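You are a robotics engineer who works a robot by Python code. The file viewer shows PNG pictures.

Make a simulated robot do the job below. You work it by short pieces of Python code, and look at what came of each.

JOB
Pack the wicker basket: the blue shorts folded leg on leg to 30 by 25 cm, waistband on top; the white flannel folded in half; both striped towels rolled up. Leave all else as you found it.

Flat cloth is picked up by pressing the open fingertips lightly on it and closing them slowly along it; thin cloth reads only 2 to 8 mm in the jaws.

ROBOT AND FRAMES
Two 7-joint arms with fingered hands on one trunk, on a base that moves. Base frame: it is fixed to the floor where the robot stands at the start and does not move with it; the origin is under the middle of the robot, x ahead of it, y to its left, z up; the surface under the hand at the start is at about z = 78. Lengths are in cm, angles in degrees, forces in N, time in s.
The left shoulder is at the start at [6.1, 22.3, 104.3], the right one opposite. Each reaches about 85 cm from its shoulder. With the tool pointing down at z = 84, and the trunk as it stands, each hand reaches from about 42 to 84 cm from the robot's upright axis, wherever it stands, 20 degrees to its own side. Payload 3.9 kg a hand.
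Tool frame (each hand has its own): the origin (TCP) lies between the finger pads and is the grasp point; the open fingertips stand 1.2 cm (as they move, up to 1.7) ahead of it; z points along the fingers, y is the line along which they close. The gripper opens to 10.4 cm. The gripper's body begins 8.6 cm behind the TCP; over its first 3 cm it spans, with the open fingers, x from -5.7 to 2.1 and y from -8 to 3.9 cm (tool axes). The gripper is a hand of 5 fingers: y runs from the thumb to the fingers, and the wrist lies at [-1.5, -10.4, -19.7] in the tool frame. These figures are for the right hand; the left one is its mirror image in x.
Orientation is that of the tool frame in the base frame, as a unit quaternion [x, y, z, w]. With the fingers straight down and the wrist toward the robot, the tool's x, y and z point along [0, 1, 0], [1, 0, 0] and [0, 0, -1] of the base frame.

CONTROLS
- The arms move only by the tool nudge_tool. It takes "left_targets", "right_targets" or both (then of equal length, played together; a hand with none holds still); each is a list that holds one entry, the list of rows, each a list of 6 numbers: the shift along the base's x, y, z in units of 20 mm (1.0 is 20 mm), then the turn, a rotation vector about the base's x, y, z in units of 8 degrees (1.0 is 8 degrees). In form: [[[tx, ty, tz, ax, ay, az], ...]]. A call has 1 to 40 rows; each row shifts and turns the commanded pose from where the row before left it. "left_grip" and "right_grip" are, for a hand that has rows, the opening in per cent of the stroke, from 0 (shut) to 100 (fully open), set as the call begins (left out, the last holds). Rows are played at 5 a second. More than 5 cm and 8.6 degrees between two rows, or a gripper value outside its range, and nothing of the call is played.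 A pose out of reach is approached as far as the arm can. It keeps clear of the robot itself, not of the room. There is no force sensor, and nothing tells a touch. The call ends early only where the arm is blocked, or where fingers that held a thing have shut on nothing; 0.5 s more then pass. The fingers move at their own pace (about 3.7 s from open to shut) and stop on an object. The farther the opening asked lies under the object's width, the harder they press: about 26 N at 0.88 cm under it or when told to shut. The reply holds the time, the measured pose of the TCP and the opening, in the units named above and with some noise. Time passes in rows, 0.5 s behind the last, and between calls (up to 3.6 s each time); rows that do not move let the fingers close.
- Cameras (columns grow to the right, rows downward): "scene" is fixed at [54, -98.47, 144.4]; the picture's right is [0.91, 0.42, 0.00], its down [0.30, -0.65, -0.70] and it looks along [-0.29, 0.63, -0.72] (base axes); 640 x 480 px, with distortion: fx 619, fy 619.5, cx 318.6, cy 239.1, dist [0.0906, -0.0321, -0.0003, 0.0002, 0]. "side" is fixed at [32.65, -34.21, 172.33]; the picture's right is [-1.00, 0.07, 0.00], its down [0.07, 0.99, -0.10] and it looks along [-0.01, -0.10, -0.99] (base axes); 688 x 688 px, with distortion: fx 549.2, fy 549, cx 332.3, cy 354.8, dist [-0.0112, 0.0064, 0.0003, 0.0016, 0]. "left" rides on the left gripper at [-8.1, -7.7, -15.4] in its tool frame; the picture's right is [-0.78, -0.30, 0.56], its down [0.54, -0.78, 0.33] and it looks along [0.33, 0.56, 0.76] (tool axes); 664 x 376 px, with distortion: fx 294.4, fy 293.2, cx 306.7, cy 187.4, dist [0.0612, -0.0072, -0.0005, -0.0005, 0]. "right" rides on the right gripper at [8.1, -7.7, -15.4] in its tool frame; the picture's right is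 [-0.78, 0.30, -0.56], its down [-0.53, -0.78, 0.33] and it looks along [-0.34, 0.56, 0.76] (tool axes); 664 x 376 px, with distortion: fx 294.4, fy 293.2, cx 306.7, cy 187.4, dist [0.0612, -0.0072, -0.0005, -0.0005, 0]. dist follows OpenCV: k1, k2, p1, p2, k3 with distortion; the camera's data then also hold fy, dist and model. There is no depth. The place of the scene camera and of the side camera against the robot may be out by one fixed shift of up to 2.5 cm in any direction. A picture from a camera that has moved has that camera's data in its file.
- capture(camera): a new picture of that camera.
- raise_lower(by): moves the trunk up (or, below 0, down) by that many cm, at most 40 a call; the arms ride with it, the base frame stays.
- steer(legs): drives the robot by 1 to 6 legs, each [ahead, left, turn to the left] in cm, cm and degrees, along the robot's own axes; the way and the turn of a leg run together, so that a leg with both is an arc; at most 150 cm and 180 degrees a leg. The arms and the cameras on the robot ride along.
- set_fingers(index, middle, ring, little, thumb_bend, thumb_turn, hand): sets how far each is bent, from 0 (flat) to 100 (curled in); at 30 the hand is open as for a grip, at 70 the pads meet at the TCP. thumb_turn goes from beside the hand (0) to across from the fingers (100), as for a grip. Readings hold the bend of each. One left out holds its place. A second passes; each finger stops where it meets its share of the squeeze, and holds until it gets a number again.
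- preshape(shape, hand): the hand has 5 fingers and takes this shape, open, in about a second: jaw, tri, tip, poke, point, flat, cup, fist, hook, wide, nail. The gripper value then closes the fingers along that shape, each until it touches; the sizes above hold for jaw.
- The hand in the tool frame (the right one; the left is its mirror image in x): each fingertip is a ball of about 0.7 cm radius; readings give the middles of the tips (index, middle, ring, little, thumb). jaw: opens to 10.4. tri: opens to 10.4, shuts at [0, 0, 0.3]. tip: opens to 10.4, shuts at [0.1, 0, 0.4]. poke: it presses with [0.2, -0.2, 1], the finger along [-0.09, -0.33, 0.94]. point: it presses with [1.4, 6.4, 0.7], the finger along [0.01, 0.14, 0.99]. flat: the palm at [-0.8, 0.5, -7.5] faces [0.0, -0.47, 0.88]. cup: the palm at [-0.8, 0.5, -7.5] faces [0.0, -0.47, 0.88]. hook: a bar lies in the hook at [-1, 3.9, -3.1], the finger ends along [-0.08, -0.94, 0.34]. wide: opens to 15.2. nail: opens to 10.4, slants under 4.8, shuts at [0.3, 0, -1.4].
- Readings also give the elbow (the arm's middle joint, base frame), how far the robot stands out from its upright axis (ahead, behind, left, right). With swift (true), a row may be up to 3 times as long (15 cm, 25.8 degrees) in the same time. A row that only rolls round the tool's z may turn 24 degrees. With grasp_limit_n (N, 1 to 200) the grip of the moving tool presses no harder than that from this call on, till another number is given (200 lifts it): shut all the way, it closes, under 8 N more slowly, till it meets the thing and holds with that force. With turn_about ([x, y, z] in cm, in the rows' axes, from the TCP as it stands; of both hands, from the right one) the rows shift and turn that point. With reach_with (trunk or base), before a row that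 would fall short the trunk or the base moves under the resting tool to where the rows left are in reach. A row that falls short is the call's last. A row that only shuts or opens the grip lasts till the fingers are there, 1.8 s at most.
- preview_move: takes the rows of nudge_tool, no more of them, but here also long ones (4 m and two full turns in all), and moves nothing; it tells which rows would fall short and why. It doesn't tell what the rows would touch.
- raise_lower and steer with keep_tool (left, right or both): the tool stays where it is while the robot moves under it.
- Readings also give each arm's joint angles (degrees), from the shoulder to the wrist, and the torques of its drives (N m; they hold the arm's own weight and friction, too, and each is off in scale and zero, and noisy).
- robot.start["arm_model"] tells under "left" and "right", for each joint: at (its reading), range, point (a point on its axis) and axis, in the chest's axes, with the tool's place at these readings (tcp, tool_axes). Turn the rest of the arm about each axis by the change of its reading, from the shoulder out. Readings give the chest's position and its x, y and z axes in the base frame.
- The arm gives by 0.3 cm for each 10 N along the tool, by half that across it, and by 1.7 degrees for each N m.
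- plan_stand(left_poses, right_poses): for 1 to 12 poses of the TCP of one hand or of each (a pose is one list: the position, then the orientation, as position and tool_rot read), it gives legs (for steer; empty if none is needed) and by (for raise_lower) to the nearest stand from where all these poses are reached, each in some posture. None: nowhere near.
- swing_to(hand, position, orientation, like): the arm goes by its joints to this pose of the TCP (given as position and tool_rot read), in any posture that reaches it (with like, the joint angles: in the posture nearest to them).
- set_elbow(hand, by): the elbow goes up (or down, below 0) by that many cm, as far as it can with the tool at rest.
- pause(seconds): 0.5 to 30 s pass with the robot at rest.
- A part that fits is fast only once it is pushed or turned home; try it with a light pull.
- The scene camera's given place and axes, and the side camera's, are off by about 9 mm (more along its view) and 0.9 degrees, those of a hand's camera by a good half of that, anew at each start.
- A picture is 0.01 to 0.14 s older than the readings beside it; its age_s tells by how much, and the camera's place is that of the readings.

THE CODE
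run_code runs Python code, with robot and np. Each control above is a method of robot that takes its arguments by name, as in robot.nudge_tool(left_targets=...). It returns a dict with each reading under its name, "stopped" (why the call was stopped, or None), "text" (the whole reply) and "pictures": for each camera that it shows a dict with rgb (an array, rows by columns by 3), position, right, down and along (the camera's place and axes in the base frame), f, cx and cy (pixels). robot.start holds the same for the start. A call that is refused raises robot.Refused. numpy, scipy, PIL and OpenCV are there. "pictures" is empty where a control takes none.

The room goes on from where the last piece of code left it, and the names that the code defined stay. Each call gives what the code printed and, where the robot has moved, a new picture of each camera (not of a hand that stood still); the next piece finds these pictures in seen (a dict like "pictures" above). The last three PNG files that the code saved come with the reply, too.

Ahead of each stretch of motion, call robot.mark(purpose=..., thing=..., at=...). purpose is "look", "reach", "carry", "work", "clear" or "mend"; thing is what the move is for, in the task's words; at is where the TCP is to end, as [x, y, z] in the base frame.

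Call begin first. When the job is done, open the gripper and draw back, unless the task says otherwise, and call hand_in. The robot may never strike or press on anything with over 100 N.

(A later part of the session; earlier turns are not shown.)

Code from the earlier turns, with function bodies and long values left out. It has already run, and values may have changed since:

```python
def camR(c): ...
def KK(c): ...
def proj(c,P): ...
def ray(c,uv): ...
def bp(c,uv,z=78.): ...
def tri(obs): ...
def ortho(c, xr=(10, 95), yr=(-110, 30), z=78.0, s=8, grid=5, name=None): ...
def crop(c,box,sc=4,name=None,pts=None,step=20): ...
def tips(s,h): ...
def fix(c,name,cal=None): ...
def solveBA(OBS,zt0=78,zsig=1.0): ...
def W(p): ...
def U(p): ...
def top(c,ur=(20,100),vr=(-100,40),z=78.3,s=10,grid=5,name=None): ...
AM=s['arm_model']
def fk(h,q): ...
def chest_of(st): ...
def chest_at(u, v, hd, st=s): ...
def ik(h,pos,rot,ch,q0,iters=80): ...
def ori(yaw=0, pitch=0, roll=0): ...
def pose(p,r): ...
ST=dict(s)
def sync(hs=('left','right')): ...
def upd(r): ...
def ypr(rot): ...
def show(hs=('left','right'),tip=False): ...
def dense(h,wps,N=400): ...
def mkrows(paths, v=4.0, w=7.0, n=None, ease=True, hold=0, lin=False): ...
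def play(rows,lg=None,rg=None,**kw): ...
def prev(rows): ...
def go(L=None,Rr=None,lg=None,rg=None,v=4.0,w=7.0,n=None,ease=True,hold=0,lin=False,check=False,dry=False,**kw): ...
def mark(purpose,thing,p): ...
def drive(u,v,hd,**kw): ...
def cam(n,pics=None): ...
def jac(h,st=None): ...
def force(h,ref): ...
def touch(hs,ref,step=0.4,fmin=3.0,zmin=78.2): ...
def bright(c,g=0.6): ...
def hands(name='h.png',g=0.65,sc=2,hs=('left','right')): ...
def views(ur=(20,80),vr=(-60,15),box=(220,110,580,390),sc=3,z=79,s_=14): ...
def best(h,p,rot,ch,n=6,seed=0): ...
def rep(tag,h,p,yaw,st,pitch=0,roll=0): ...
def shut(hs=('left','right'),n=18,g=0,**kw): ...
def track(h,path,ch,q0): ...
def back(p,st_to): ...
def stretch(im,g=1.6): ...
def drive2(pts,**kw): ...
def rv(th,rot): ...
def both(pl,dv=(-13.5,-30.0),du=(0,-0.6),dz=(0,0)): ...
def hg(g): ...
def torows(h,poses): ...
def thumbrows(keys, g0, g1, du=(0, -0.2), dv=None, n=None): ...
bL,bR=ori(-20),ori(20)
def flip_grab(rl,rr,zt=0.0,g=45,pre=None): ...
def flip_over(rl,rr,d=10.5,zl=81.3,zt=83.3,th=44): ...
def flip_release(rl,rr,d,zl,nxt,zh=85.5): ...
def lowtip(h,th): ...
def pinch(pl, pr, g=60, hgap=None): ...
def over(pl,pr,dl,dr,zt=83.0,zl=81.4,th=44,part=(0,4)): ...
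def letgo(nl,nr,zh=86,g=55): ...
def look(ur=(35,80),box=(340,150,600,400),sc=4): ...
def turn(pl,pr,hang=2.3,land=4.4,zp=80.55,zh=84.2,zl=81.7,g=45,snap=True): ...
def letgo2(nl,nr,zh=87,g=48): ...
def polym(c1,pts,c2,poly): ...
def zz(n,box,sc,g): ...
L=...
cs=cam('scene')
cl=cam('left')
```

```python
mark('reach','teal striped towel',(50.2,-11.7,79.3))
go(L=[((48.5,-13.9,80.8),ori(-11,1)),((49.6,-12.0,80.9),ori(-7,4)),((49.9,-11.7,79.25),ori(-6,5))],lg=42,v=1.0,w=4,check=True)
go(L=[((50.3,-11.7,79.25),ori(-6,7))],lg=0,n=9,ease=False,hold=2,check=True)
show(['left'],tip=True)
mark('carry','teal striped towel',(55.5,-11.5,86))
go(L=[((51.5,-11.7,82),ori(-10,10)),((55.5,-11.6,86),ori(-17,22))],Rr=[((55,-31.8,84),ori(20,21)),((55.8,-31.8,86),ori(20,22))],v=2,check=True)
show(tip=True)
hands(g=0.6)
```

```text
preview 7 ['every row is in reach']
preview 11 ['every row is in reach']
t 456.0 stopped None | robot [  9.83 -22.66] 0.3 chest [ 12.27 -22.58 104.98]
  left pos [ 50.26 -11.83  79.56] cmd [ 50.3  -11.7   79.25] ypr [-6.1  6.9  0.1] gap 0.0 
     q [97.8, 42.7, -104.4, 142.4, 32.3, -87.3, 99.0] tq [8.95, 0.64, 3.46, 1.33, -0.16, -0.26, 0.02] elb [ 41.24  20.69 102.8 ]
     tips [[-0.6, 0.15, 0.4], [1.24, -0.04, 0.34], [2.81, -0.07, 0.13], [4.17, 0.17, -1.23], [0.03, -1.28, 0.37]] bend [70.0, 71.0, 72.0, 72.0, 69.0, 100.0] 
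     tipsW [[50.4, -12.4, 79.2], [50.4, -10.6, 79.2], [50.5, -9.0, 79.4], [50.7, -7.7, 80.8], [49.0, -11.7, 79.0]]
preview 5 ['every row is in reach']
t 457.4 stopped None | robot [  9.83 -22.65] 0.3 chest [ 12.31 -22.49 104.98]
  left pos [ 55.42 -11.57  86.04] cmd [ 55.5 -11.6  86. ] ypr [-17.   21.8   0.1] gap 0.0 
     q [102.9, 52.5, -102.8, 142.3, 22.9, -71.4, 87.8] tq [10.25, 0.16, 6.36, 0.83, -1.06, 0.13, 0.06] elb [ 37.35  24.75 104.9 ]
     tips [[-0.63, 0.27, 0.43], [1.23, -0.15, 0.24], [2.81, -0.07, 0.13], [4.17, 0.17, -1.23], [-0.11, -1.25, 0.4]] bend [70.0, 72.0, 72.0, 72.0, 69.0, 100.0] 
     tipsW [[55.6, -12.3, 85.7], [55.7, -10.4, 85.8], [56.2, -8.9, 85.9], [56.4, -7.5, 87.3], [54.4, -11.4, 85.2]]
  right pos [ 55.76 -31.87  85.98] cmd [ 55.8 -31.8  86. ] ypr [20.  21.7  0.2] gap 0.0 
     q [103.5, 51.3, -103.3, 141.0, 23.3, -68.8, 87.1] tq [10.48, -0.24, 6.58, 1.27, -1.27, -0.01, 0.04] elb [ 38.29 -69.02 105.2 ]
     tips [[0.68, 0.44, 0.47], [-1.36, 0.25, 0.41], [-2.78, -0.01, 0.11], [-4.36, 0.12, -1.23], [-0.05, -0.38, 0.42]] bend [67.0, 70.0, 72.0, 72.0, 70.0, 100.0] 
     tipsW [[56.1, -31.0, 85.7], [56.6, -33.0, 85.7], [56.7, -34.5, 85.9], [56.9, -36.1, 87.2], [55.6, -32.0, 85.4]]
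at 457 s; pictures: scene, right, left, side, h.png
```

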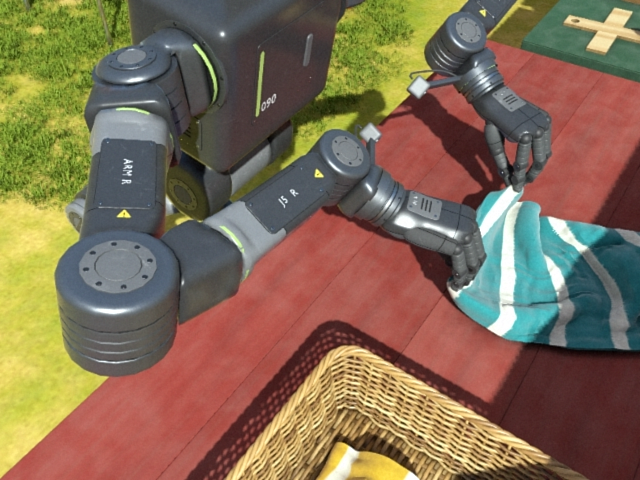

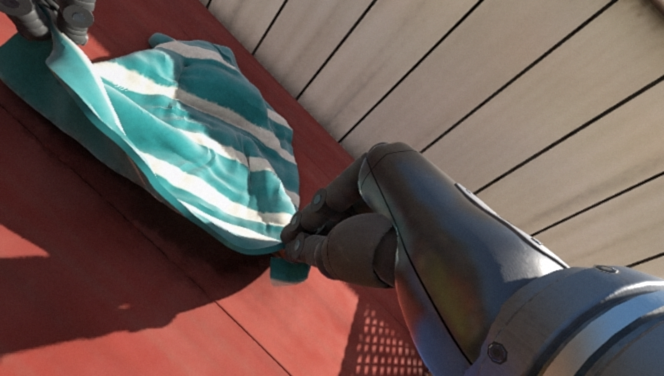

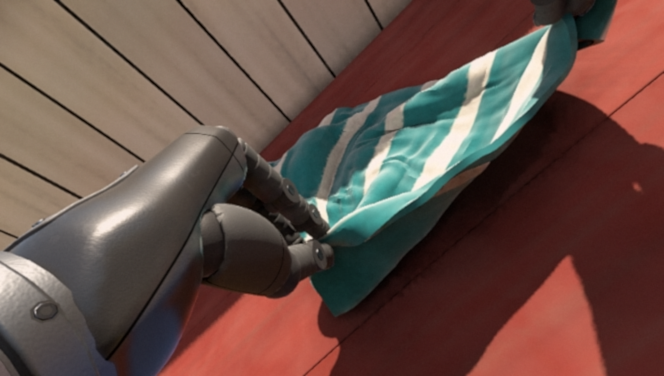

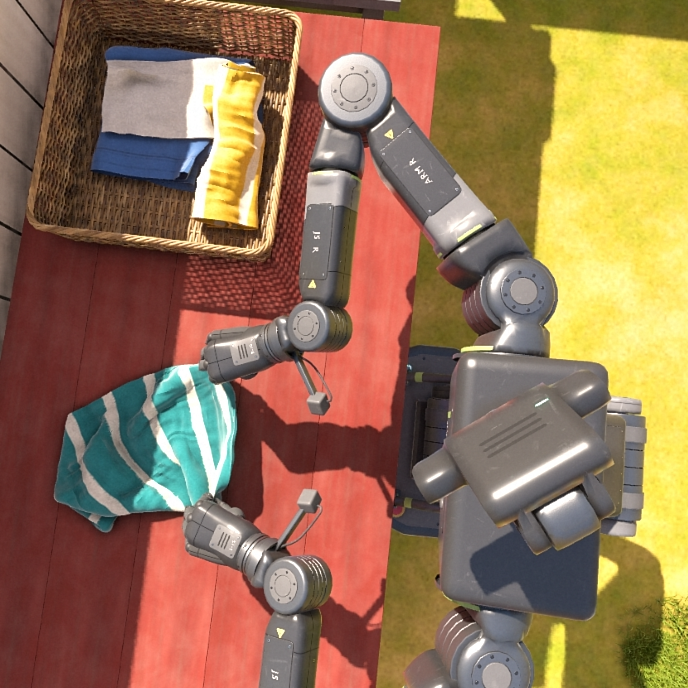

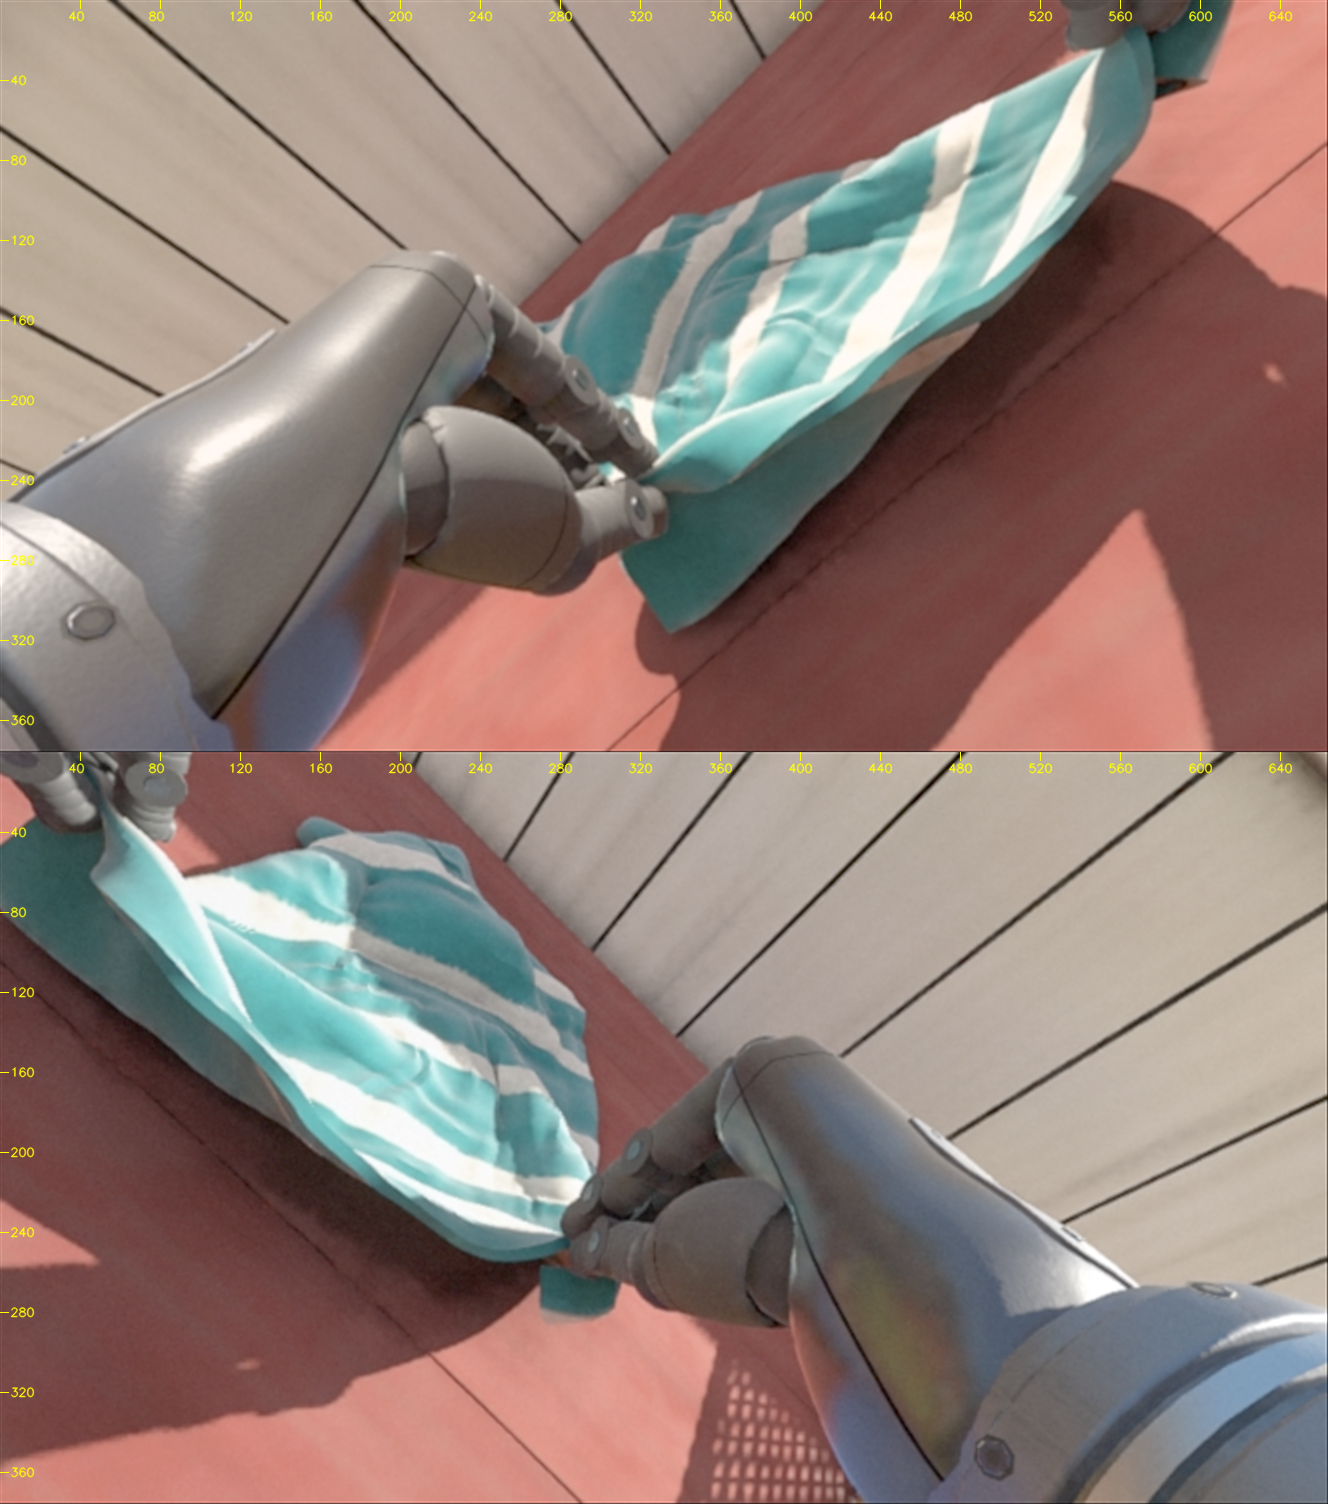

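```python
mark('carry','teal striped towel',(84,-22,133))
P=[(62,100,26,20),(70,118,33,22),(78,130,39,24),(84,133.5,44,25)]
L=[((u,-11.4,z-0.8),ori(-y,p)) for u,z,p,y in P]
Rr=[((u,-32.5,z+0.5),ori(y,p)) for u,z,p,y in P]
go(L=L,Rr=Rr,v=3.2,check=True)
show()
hands(g=0.6)
```

```text
preview 21 ['every row is in reach']
t 462.1 stopped None | robot [  9.83 -22.66] 0.3 chest [ 12.48 -22.5  105.01]
  left pos [ 83.94 -11.43 132.71] cmd [ 84.  -11.4 132.7] ypr [-25.1  43.8  -0.1] gap 0.0 
     q [131.3, 17.6, -75.3, 40.3, 89.7, -47.0, 2.4] tq [17.84, -0.15, 4.24, 0.7, -0.18, 1.36, 0.09] elb [ 42.85   8.07 121.3 ]
  right pos [ 84.05 -32.54 133.95] cmd [ 84.  -32.5 134. ] ypr [24.8 43.8 -0. ] gap 0.0 
     q [132.5, 15.1, -74.3, 36.1, 89.1, -48.2, 1.3] tq [16.59, -0.31, 4.47, 1.0, -0.19, 1.0, 0.11] elb [ 43.08 -51.37 122.  ]
at 463 s; pictures: scene, right, left, side, h.png
```

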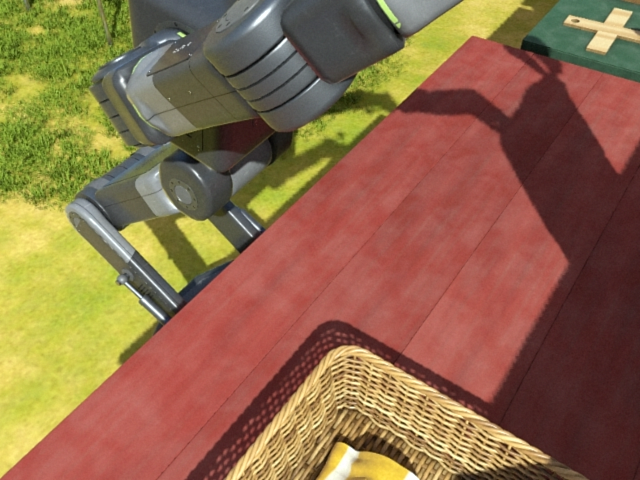

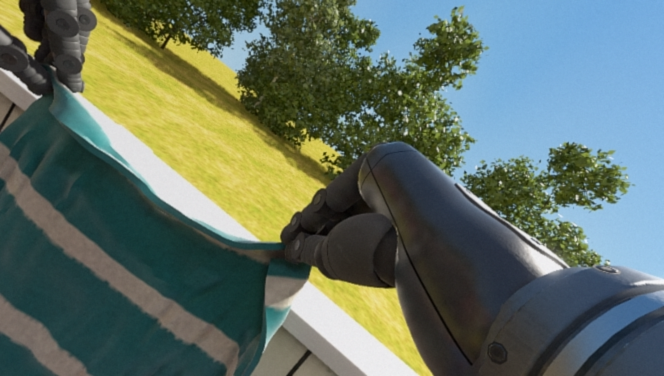

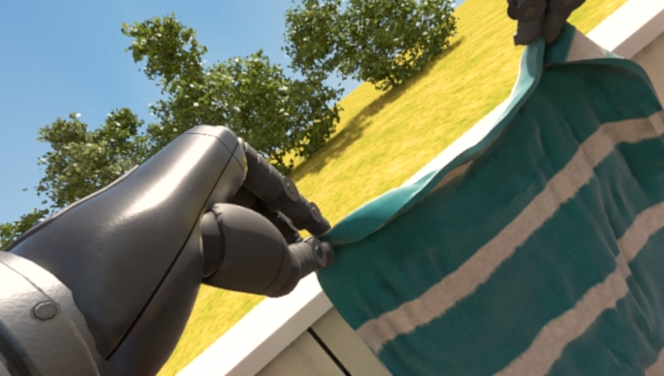

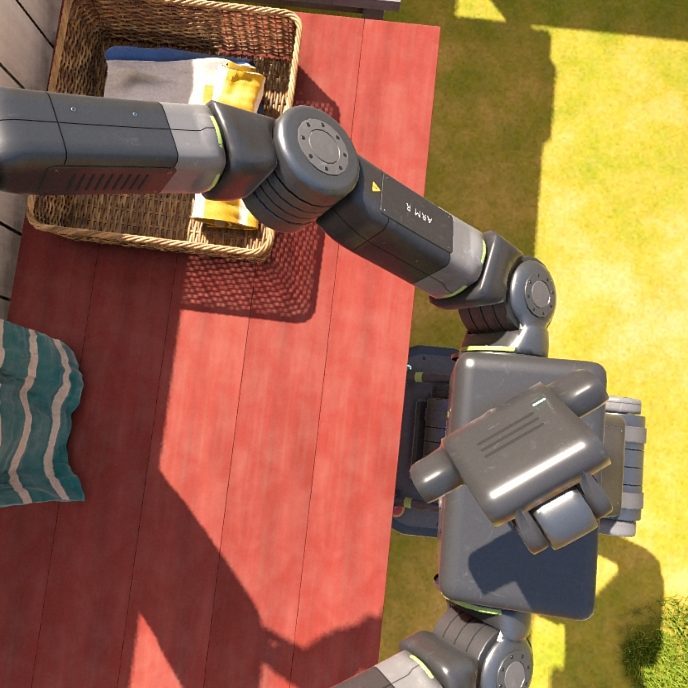

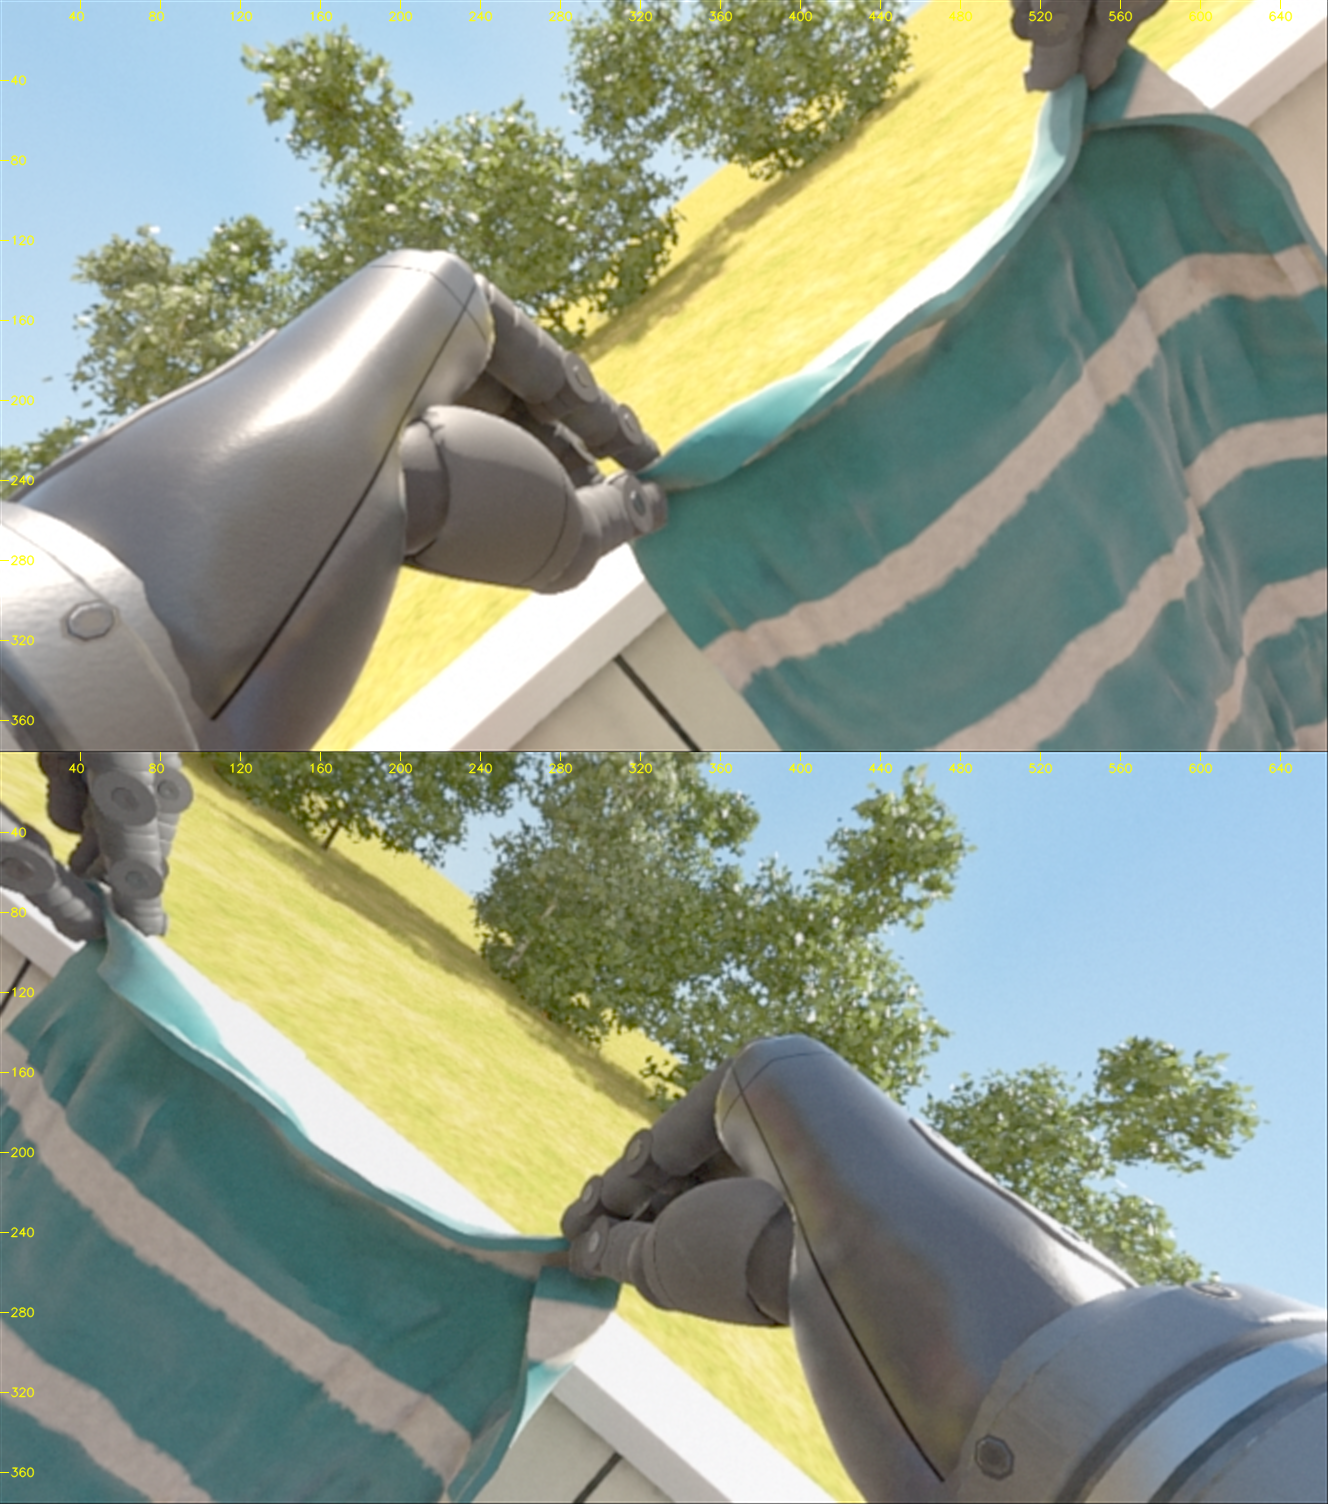

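```python
c=cam('side')
crop(bright(c,0.6),(0,300,160,530),6,'c1.png')
for p in [(84,500),(72,440),(82,375),(70,348)]:
    print(p,[U(bp(c,p,z)).round(1).tolist() for z in (78.3,82,86)])
```

```text
(84, 500) [[[78.4, -8.1, 78.3]], [[76.8, -8.8, 82.0]], [[75.1, -9.6, 86.0]]]
(72, 440) [[[82.0, -17.9, 78.3]], [[80.3, -18.3, 82.0]], [[78.4, -18.7, 86.0]]]
(82, 375) [[[82.0, -29.3, 78.3]], [[80.3, -29.2, 82.0]], [[78.4, -29.1, 86.0]]]
(70, 348) [[[84.8, -33.8, 78.3]], [[83.0, -33.5, 82.0]], [[81.0, -33.3, 86.0]]]
at 467 s; pictures: c1.png
```

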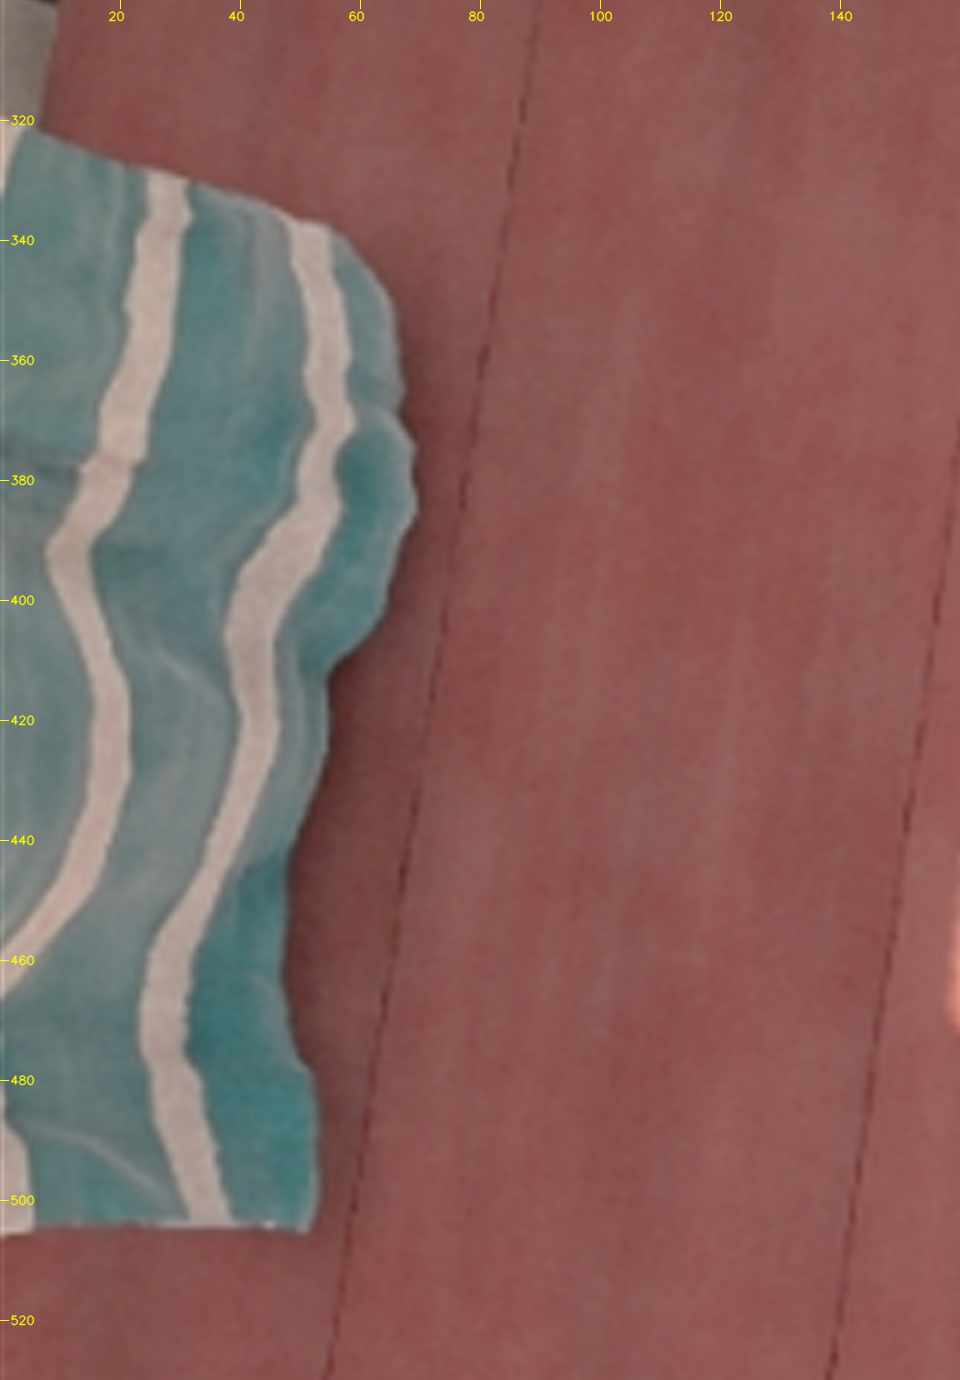

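```python
mark('work','teal striped towel',(31,-22,82))
P=[(80.5,129,42,25),(69,117.5,36,25),(58,106.5,28,25)]
L=[((u+0.3,-11.3,z-0.4),ori(-y,p)) for u,z,p,y in P]
Rr=[((u-0.3,-32.6,z+0.4),ori(y,p)) for u,z,p,y in P]
go(L=L,Rr=Rr,v=2.6,check=True)
drive(-12,-22,0,keep_tool='both')
show()
views((25,95),(-45,5),(400,100,640,400),4,78.5,14)
```

```text
preview 17 ['every row is in reach']
t 476.1 stopped None | robot [-11.76 -21.46] -0.3 chest [ -9.23 -21.88 105.04]
  left pos [ 58.4  -11.2  106.13] cmd [ 58.4  -11.2  106.13] ypr [-25.2  27.9  -0.1] gap 0.0 
     q [119.1, 36.8, -93.3, 83.1, 73.0, -40.7, 34.3] tq [17.03, -0.64, 7.78, -0.94, -0.48, 0.85, 0.05] elb [ 20.3   18.47 113.2 ]
  right pos [ 57.88 -32.61 106.87] cmd [ 57.88 -32.61 106.87] ypr [24.8 28.  -0.2] gap 0.0 
     q [119.9, 37.4, -92.9, 84.4, 72.4, -42.1, 35.3] tq [16.07, -0.99, 8.28, -0.4, -0.68, 0.63, 0.07] elb [ 20.09 -62.4  113.5 ]
at 477 s; pictures: scene, right, left, side, c1.png, o1.png
```

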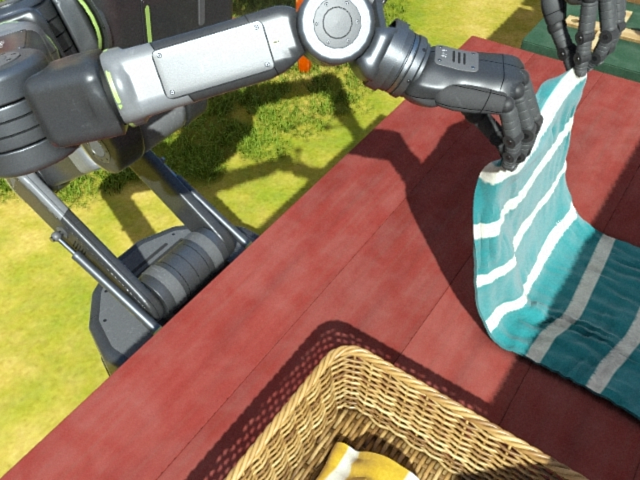

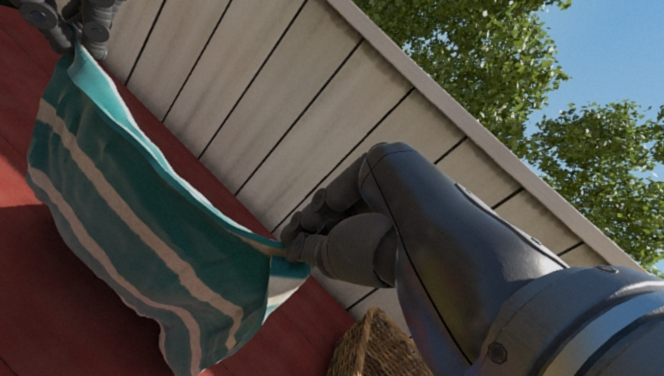

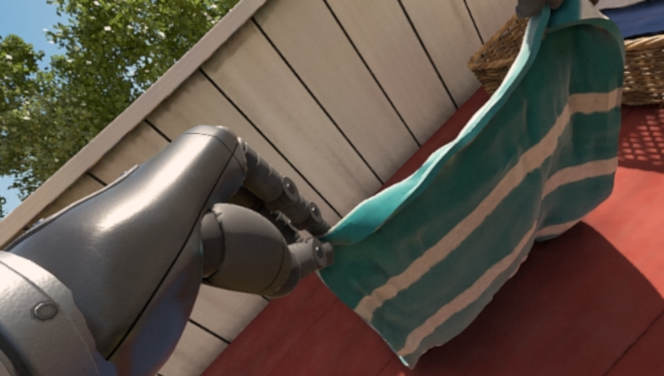

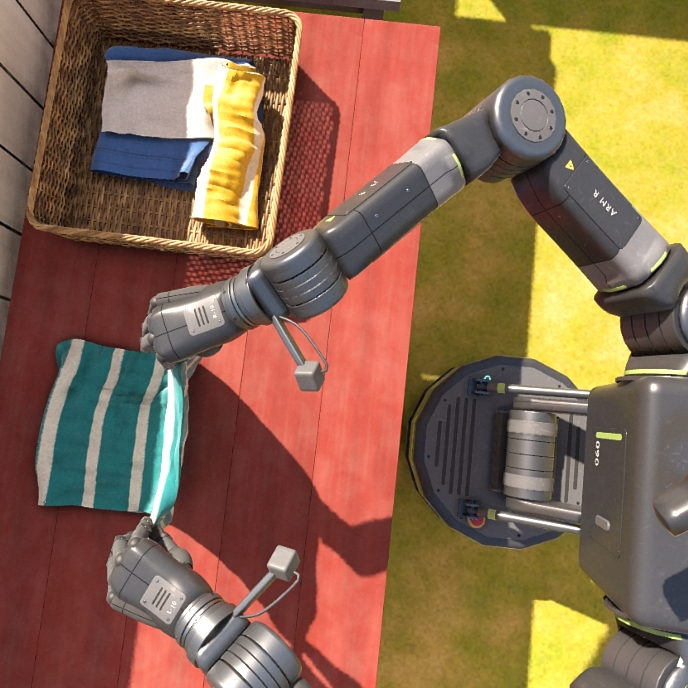

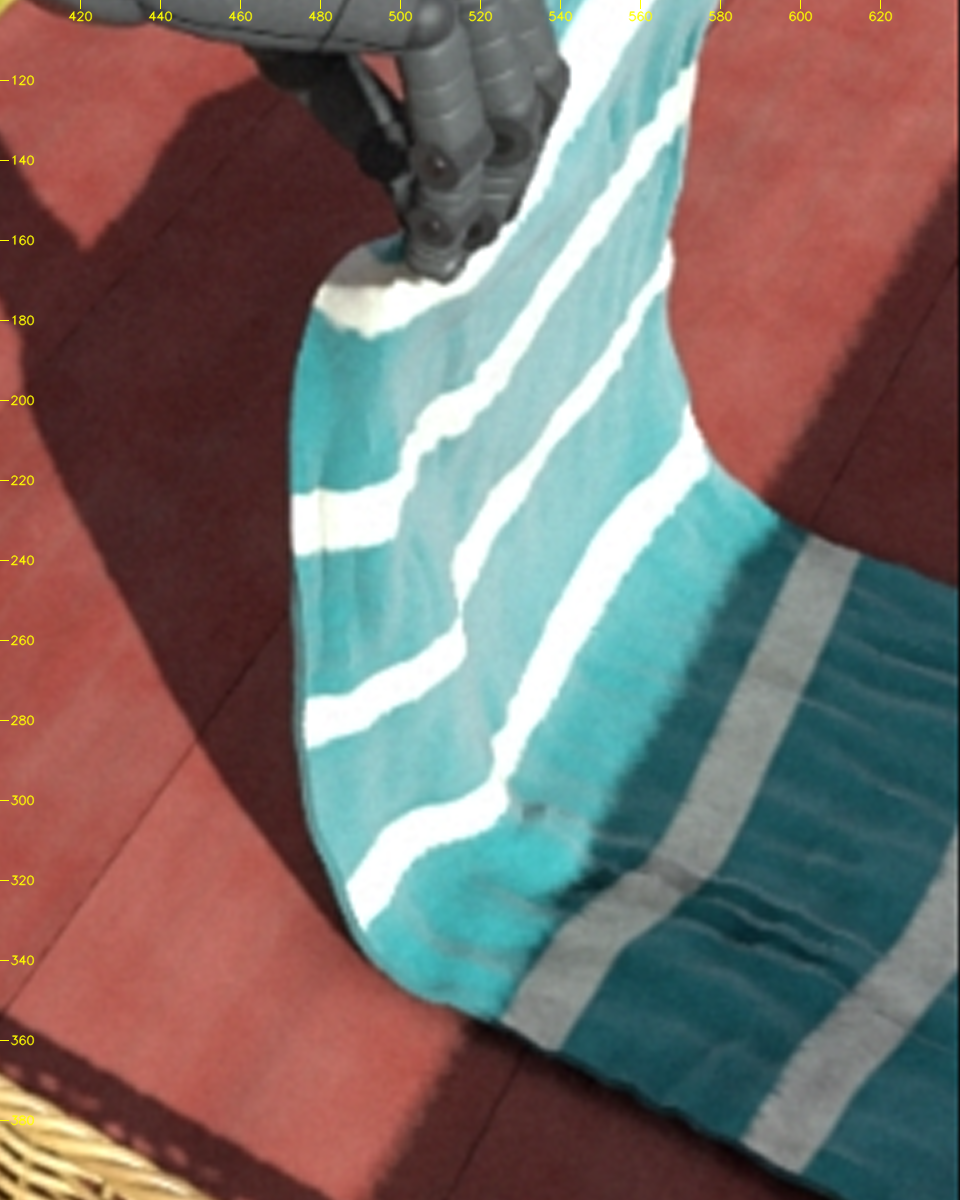

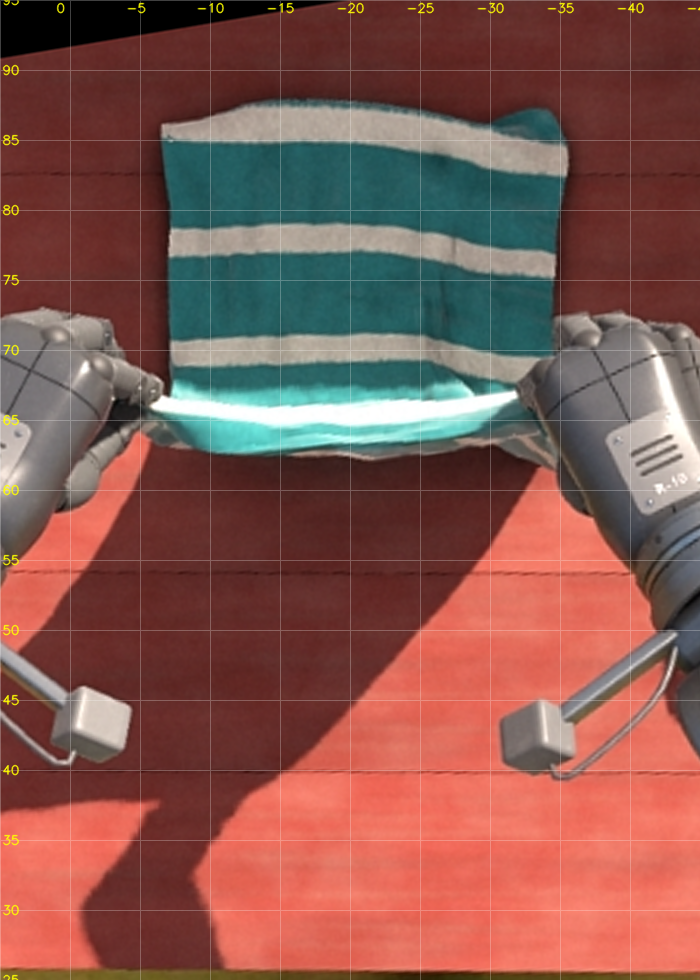

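```python
P=[(48,97,24,24),(38,88,17,22),(33.5,84.3,13,21),(30.8,82.5,11,20)]
L=[((u+0.9,-11.3,z-0.3),ori(-y,p)) for u,z,p,y in P]
Rr=[((u-0.3,-32.6,z+0.3),ori(y,p)) for u,z,p,y in P]
go(L=L,Rr=Rr,v=2.4,check=True)
show(tip=True)
views((20,95),(-45,5),(260,100,640,400),3,78.5,13)
hands(g=0.7)
```

```text
preview 18 ['every row is in reach']
t 481.1 stopped None | robot [-11.76 -21.46] -0.3 chest [ -9.33 -21.86 104.94]
  left pos [ 31.68 -11.31  82.24] cmd [ 31.7 -11.3  82.2] ypr [-19.8  10.9   0.1] gap 0.0 
     q [100.7, 51.1, -102.0, 139.9, 33.4, -69.6, 81.6] tq [11.32, 0.32, 6.29, 1.2, -0.7, 0.2, -0.04] elb [ 16.5   24.79 104.1 ]
     tips [[-0.72, 0.43, 0.5], [1.16, -0.08, 0.24], [2.81, -0.07, 0.13], [4.17, 0.17, -1.23], [-0.18, -1.07, 0.34]] bend [69.0, 72.0, 72.0, 72.0, 69.0, 100.0] 
     tipsW [[31.9, -12.2, 81.8], [32.0, -10.2, 82.0], [32.6, -8.6, 82.1], [33.0, -7.4, 83.5], [30.7, -11.1, 81.7]]
  right pos [ 30.5  -32.62  82.79] cmd [ 30.5 -32.6  82.8] ypr [20.1 10.9 -0.3] gap 0.0 
     q [102.7, 51.9, -103.2, 142.5, 33.8, -70.7, 83.0] tq [9.75, -0.77, 6.24, 1.34, -1.01, -0.03, 0.0] elb [ 16.27 -68.69 104.8 ]
     tips [[0.68, 0.44, 0.47], [-1.36, 0.25, 0.41], [-2.78, -0.01, 0.11], [-4.36, 0.12, -1.23], [-0.09, -0.21, 0.3]] bend [67.0, 70.0, 72.0, 72.0, 70.0, 100.0] 
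     tipsW [[30.8, -31.8, 82.4], [31.3, -33.8, 82.4], [31.5, -35.2, 82.7], [31.9, -36.7, 84.0], [30.4, -32.8, 82.5]]
at 481 s; pictures: scene, right, left, side, c1.png, o1.png, h.png
```

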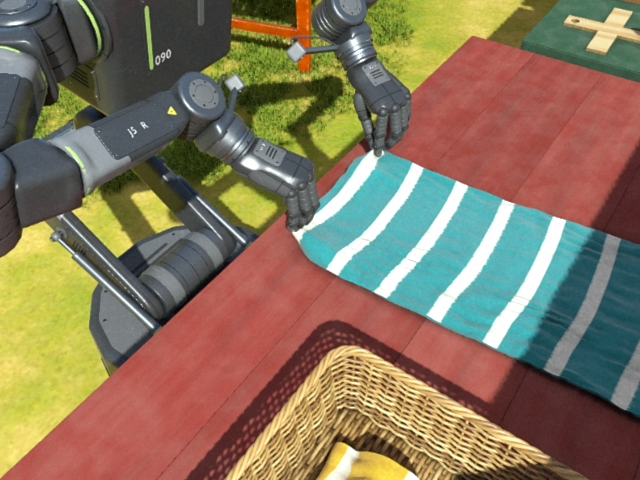

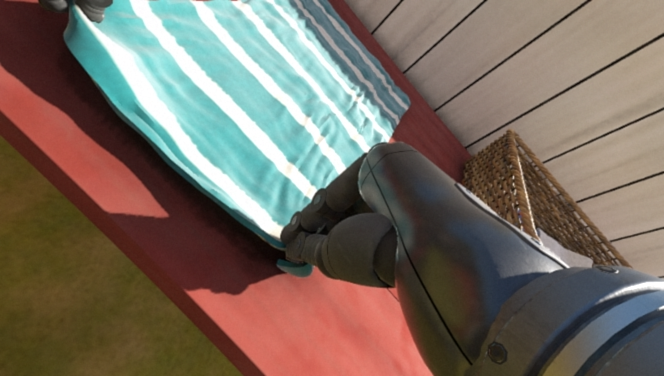

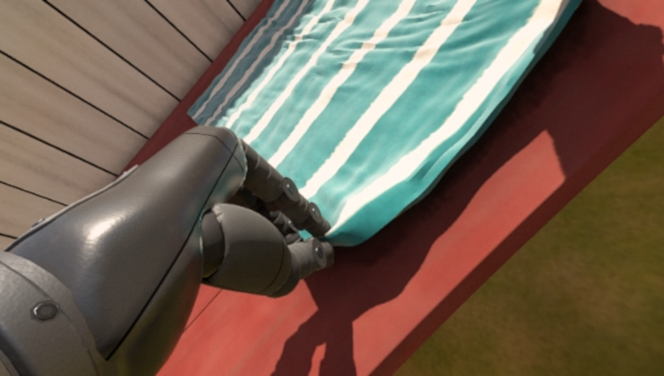

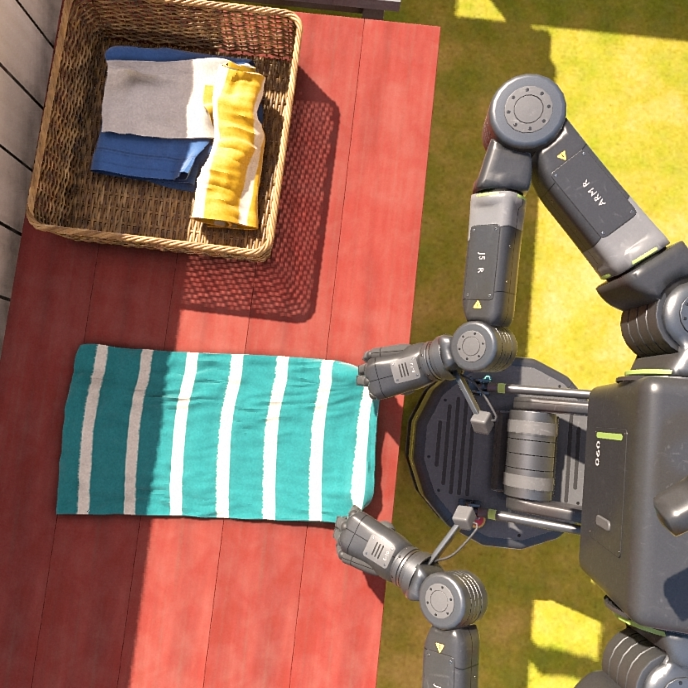

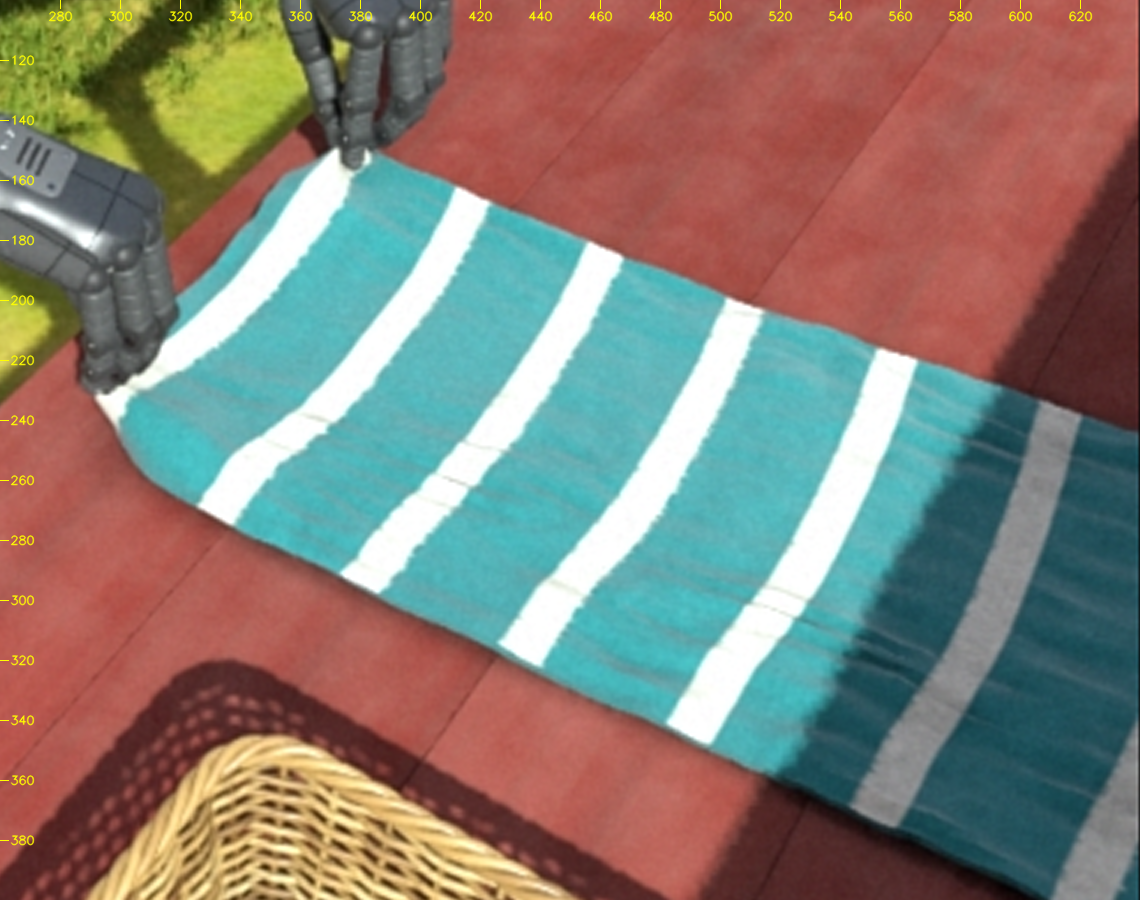

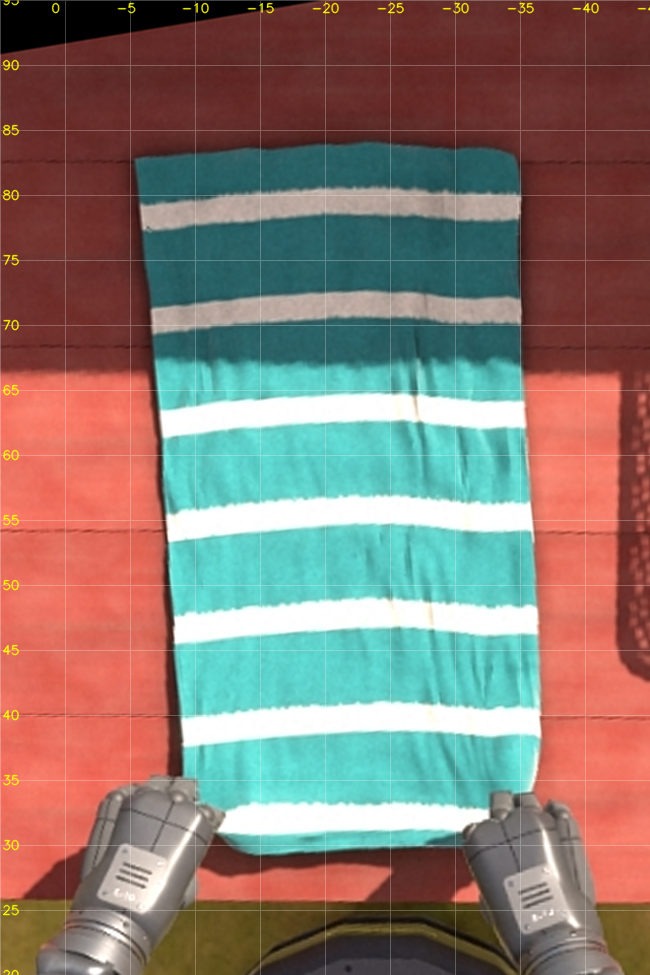

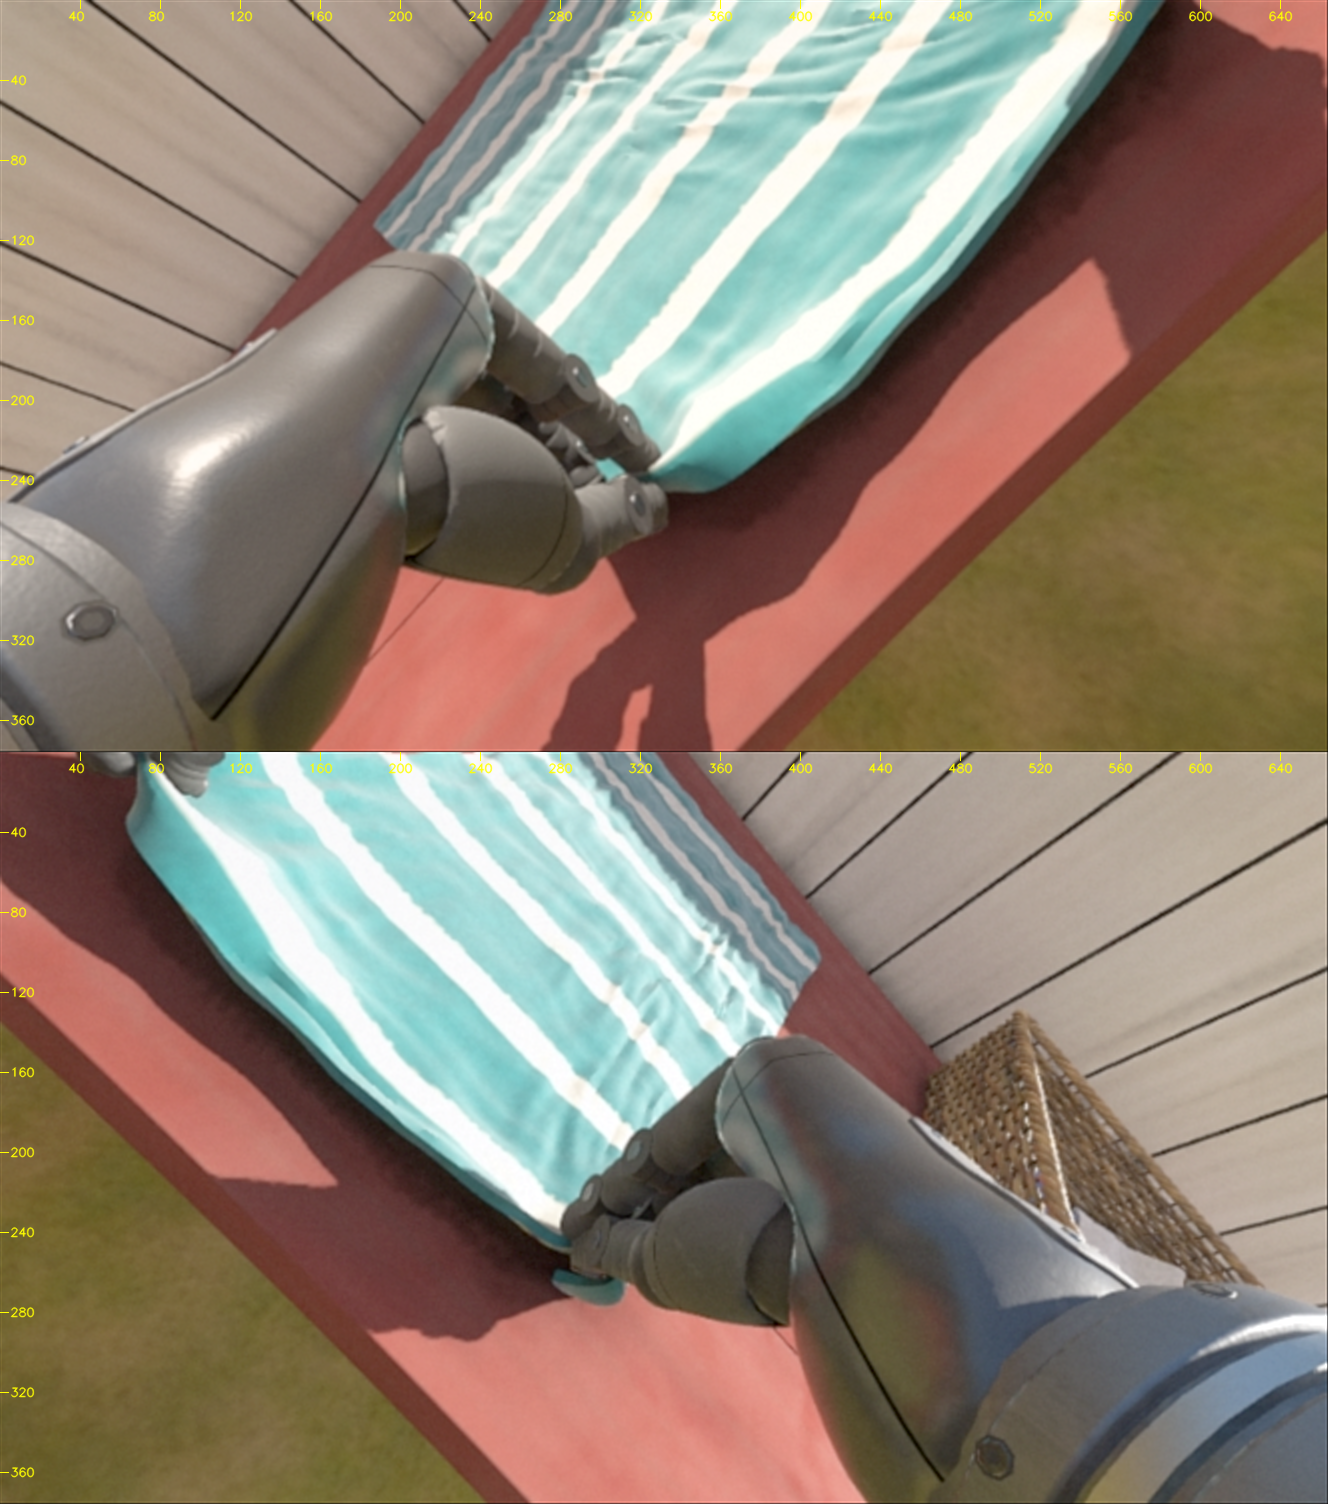

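```python
mark('work','teal striped towel',(36.3,-22,80.8))
zl=max(80.7,79.55-lowtip('left',42));zr=max(80.7,79.55-lowtip('right',42));print(zl,zr)
L=[((32.3,-11.3,82.6),rv(4,bL)),((33.9,-11.3,82.2),rv(26,bL)),((35.4,-11.3,zl),rv(42,bL))]
Rr=[((32.2,-32.6,83.4),rv(4,bR)),((35.0,-32.6,82.8),rv(26,bR)),((37.2,-32.6,zr),rv(42,bR))]
go(L=L,Rr=Rr,v=2,w=6,check=True)
show(tip=True)
views((20,60),(-45,0),(260,120,460,300),5,79.3,20)
hands(g=0.7)
```

```text
80.7 80.7
preview 11 ['every row is in reach']
t 484.0 stopped None | robot [-11.76 -21.46] -0.3 chest [ -9.2  -21.87 105.05]
  left pos [ 35.38 -11.27  80.71] cmd [ 35.4 -11.3  80.7] ypr [-15.  -40.2 -13.2] gap 0.0 
     q [102.4, 34.2, -98.0, 89.7, 104.3, -77.4, 37.7] tq [16.17, 0.05, 7.65, 0.4, 0.2, 0.16, 0.02] elb [ 22.56  17.26 105.3 ]
     tips [[-0.72, 0.43, 0.5], [1.0, -0.1, 0.25], [2.81, -0.07, 0.13], [4.17, 0.17, -1.23], [-0.29, -1.19, 0.46]] bend [69.0, 72.0, 72.0, 72.0, 69.0, 100.0] 
     tipsW [[35.2, -12.1, 80.2], [35.4, -10.3, 80.4], [35.9, -8.6, 80.0], [37.4, -7.4, 80.6], [34.2, -11.1, 81.2]]
  right pos [ 37.16 -32.61  80.68] cmd [ 37.2 -32.6  80.7] ypr [ 15.2 -40.   13.4] gap 0.0 
     q [102.1, 32.8, -97.7, 85.1, 104.9, -78.0, 34.6] tq [16.15, -0.24, 7.87, 0.76, 0.18, 0.08, 0.04] elb [ 23.05 -60.23 105.1 ]
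     tips [[0.68, 0.44, 0.47], [-1.36, 0.25, 0.41], [-2.78, -0.01, 0.11], [-4.36, 0.12, -1.23], [-0.01, -0.02, 0.31]] bend [68.0, 70.0, 72.0, 72.0, 70.0, 100.0] 
     tipsW [[37.0, -31.8, 80.2], [37.4, -33.8, 79.9], [37.8, -35.2, 80.0], [39.2, -36.7, 80.5], [36.9, -32.6, 80.5]]
at 484 s; pictures: scene, right, left, side, c1.png, o1.png, h.png
```

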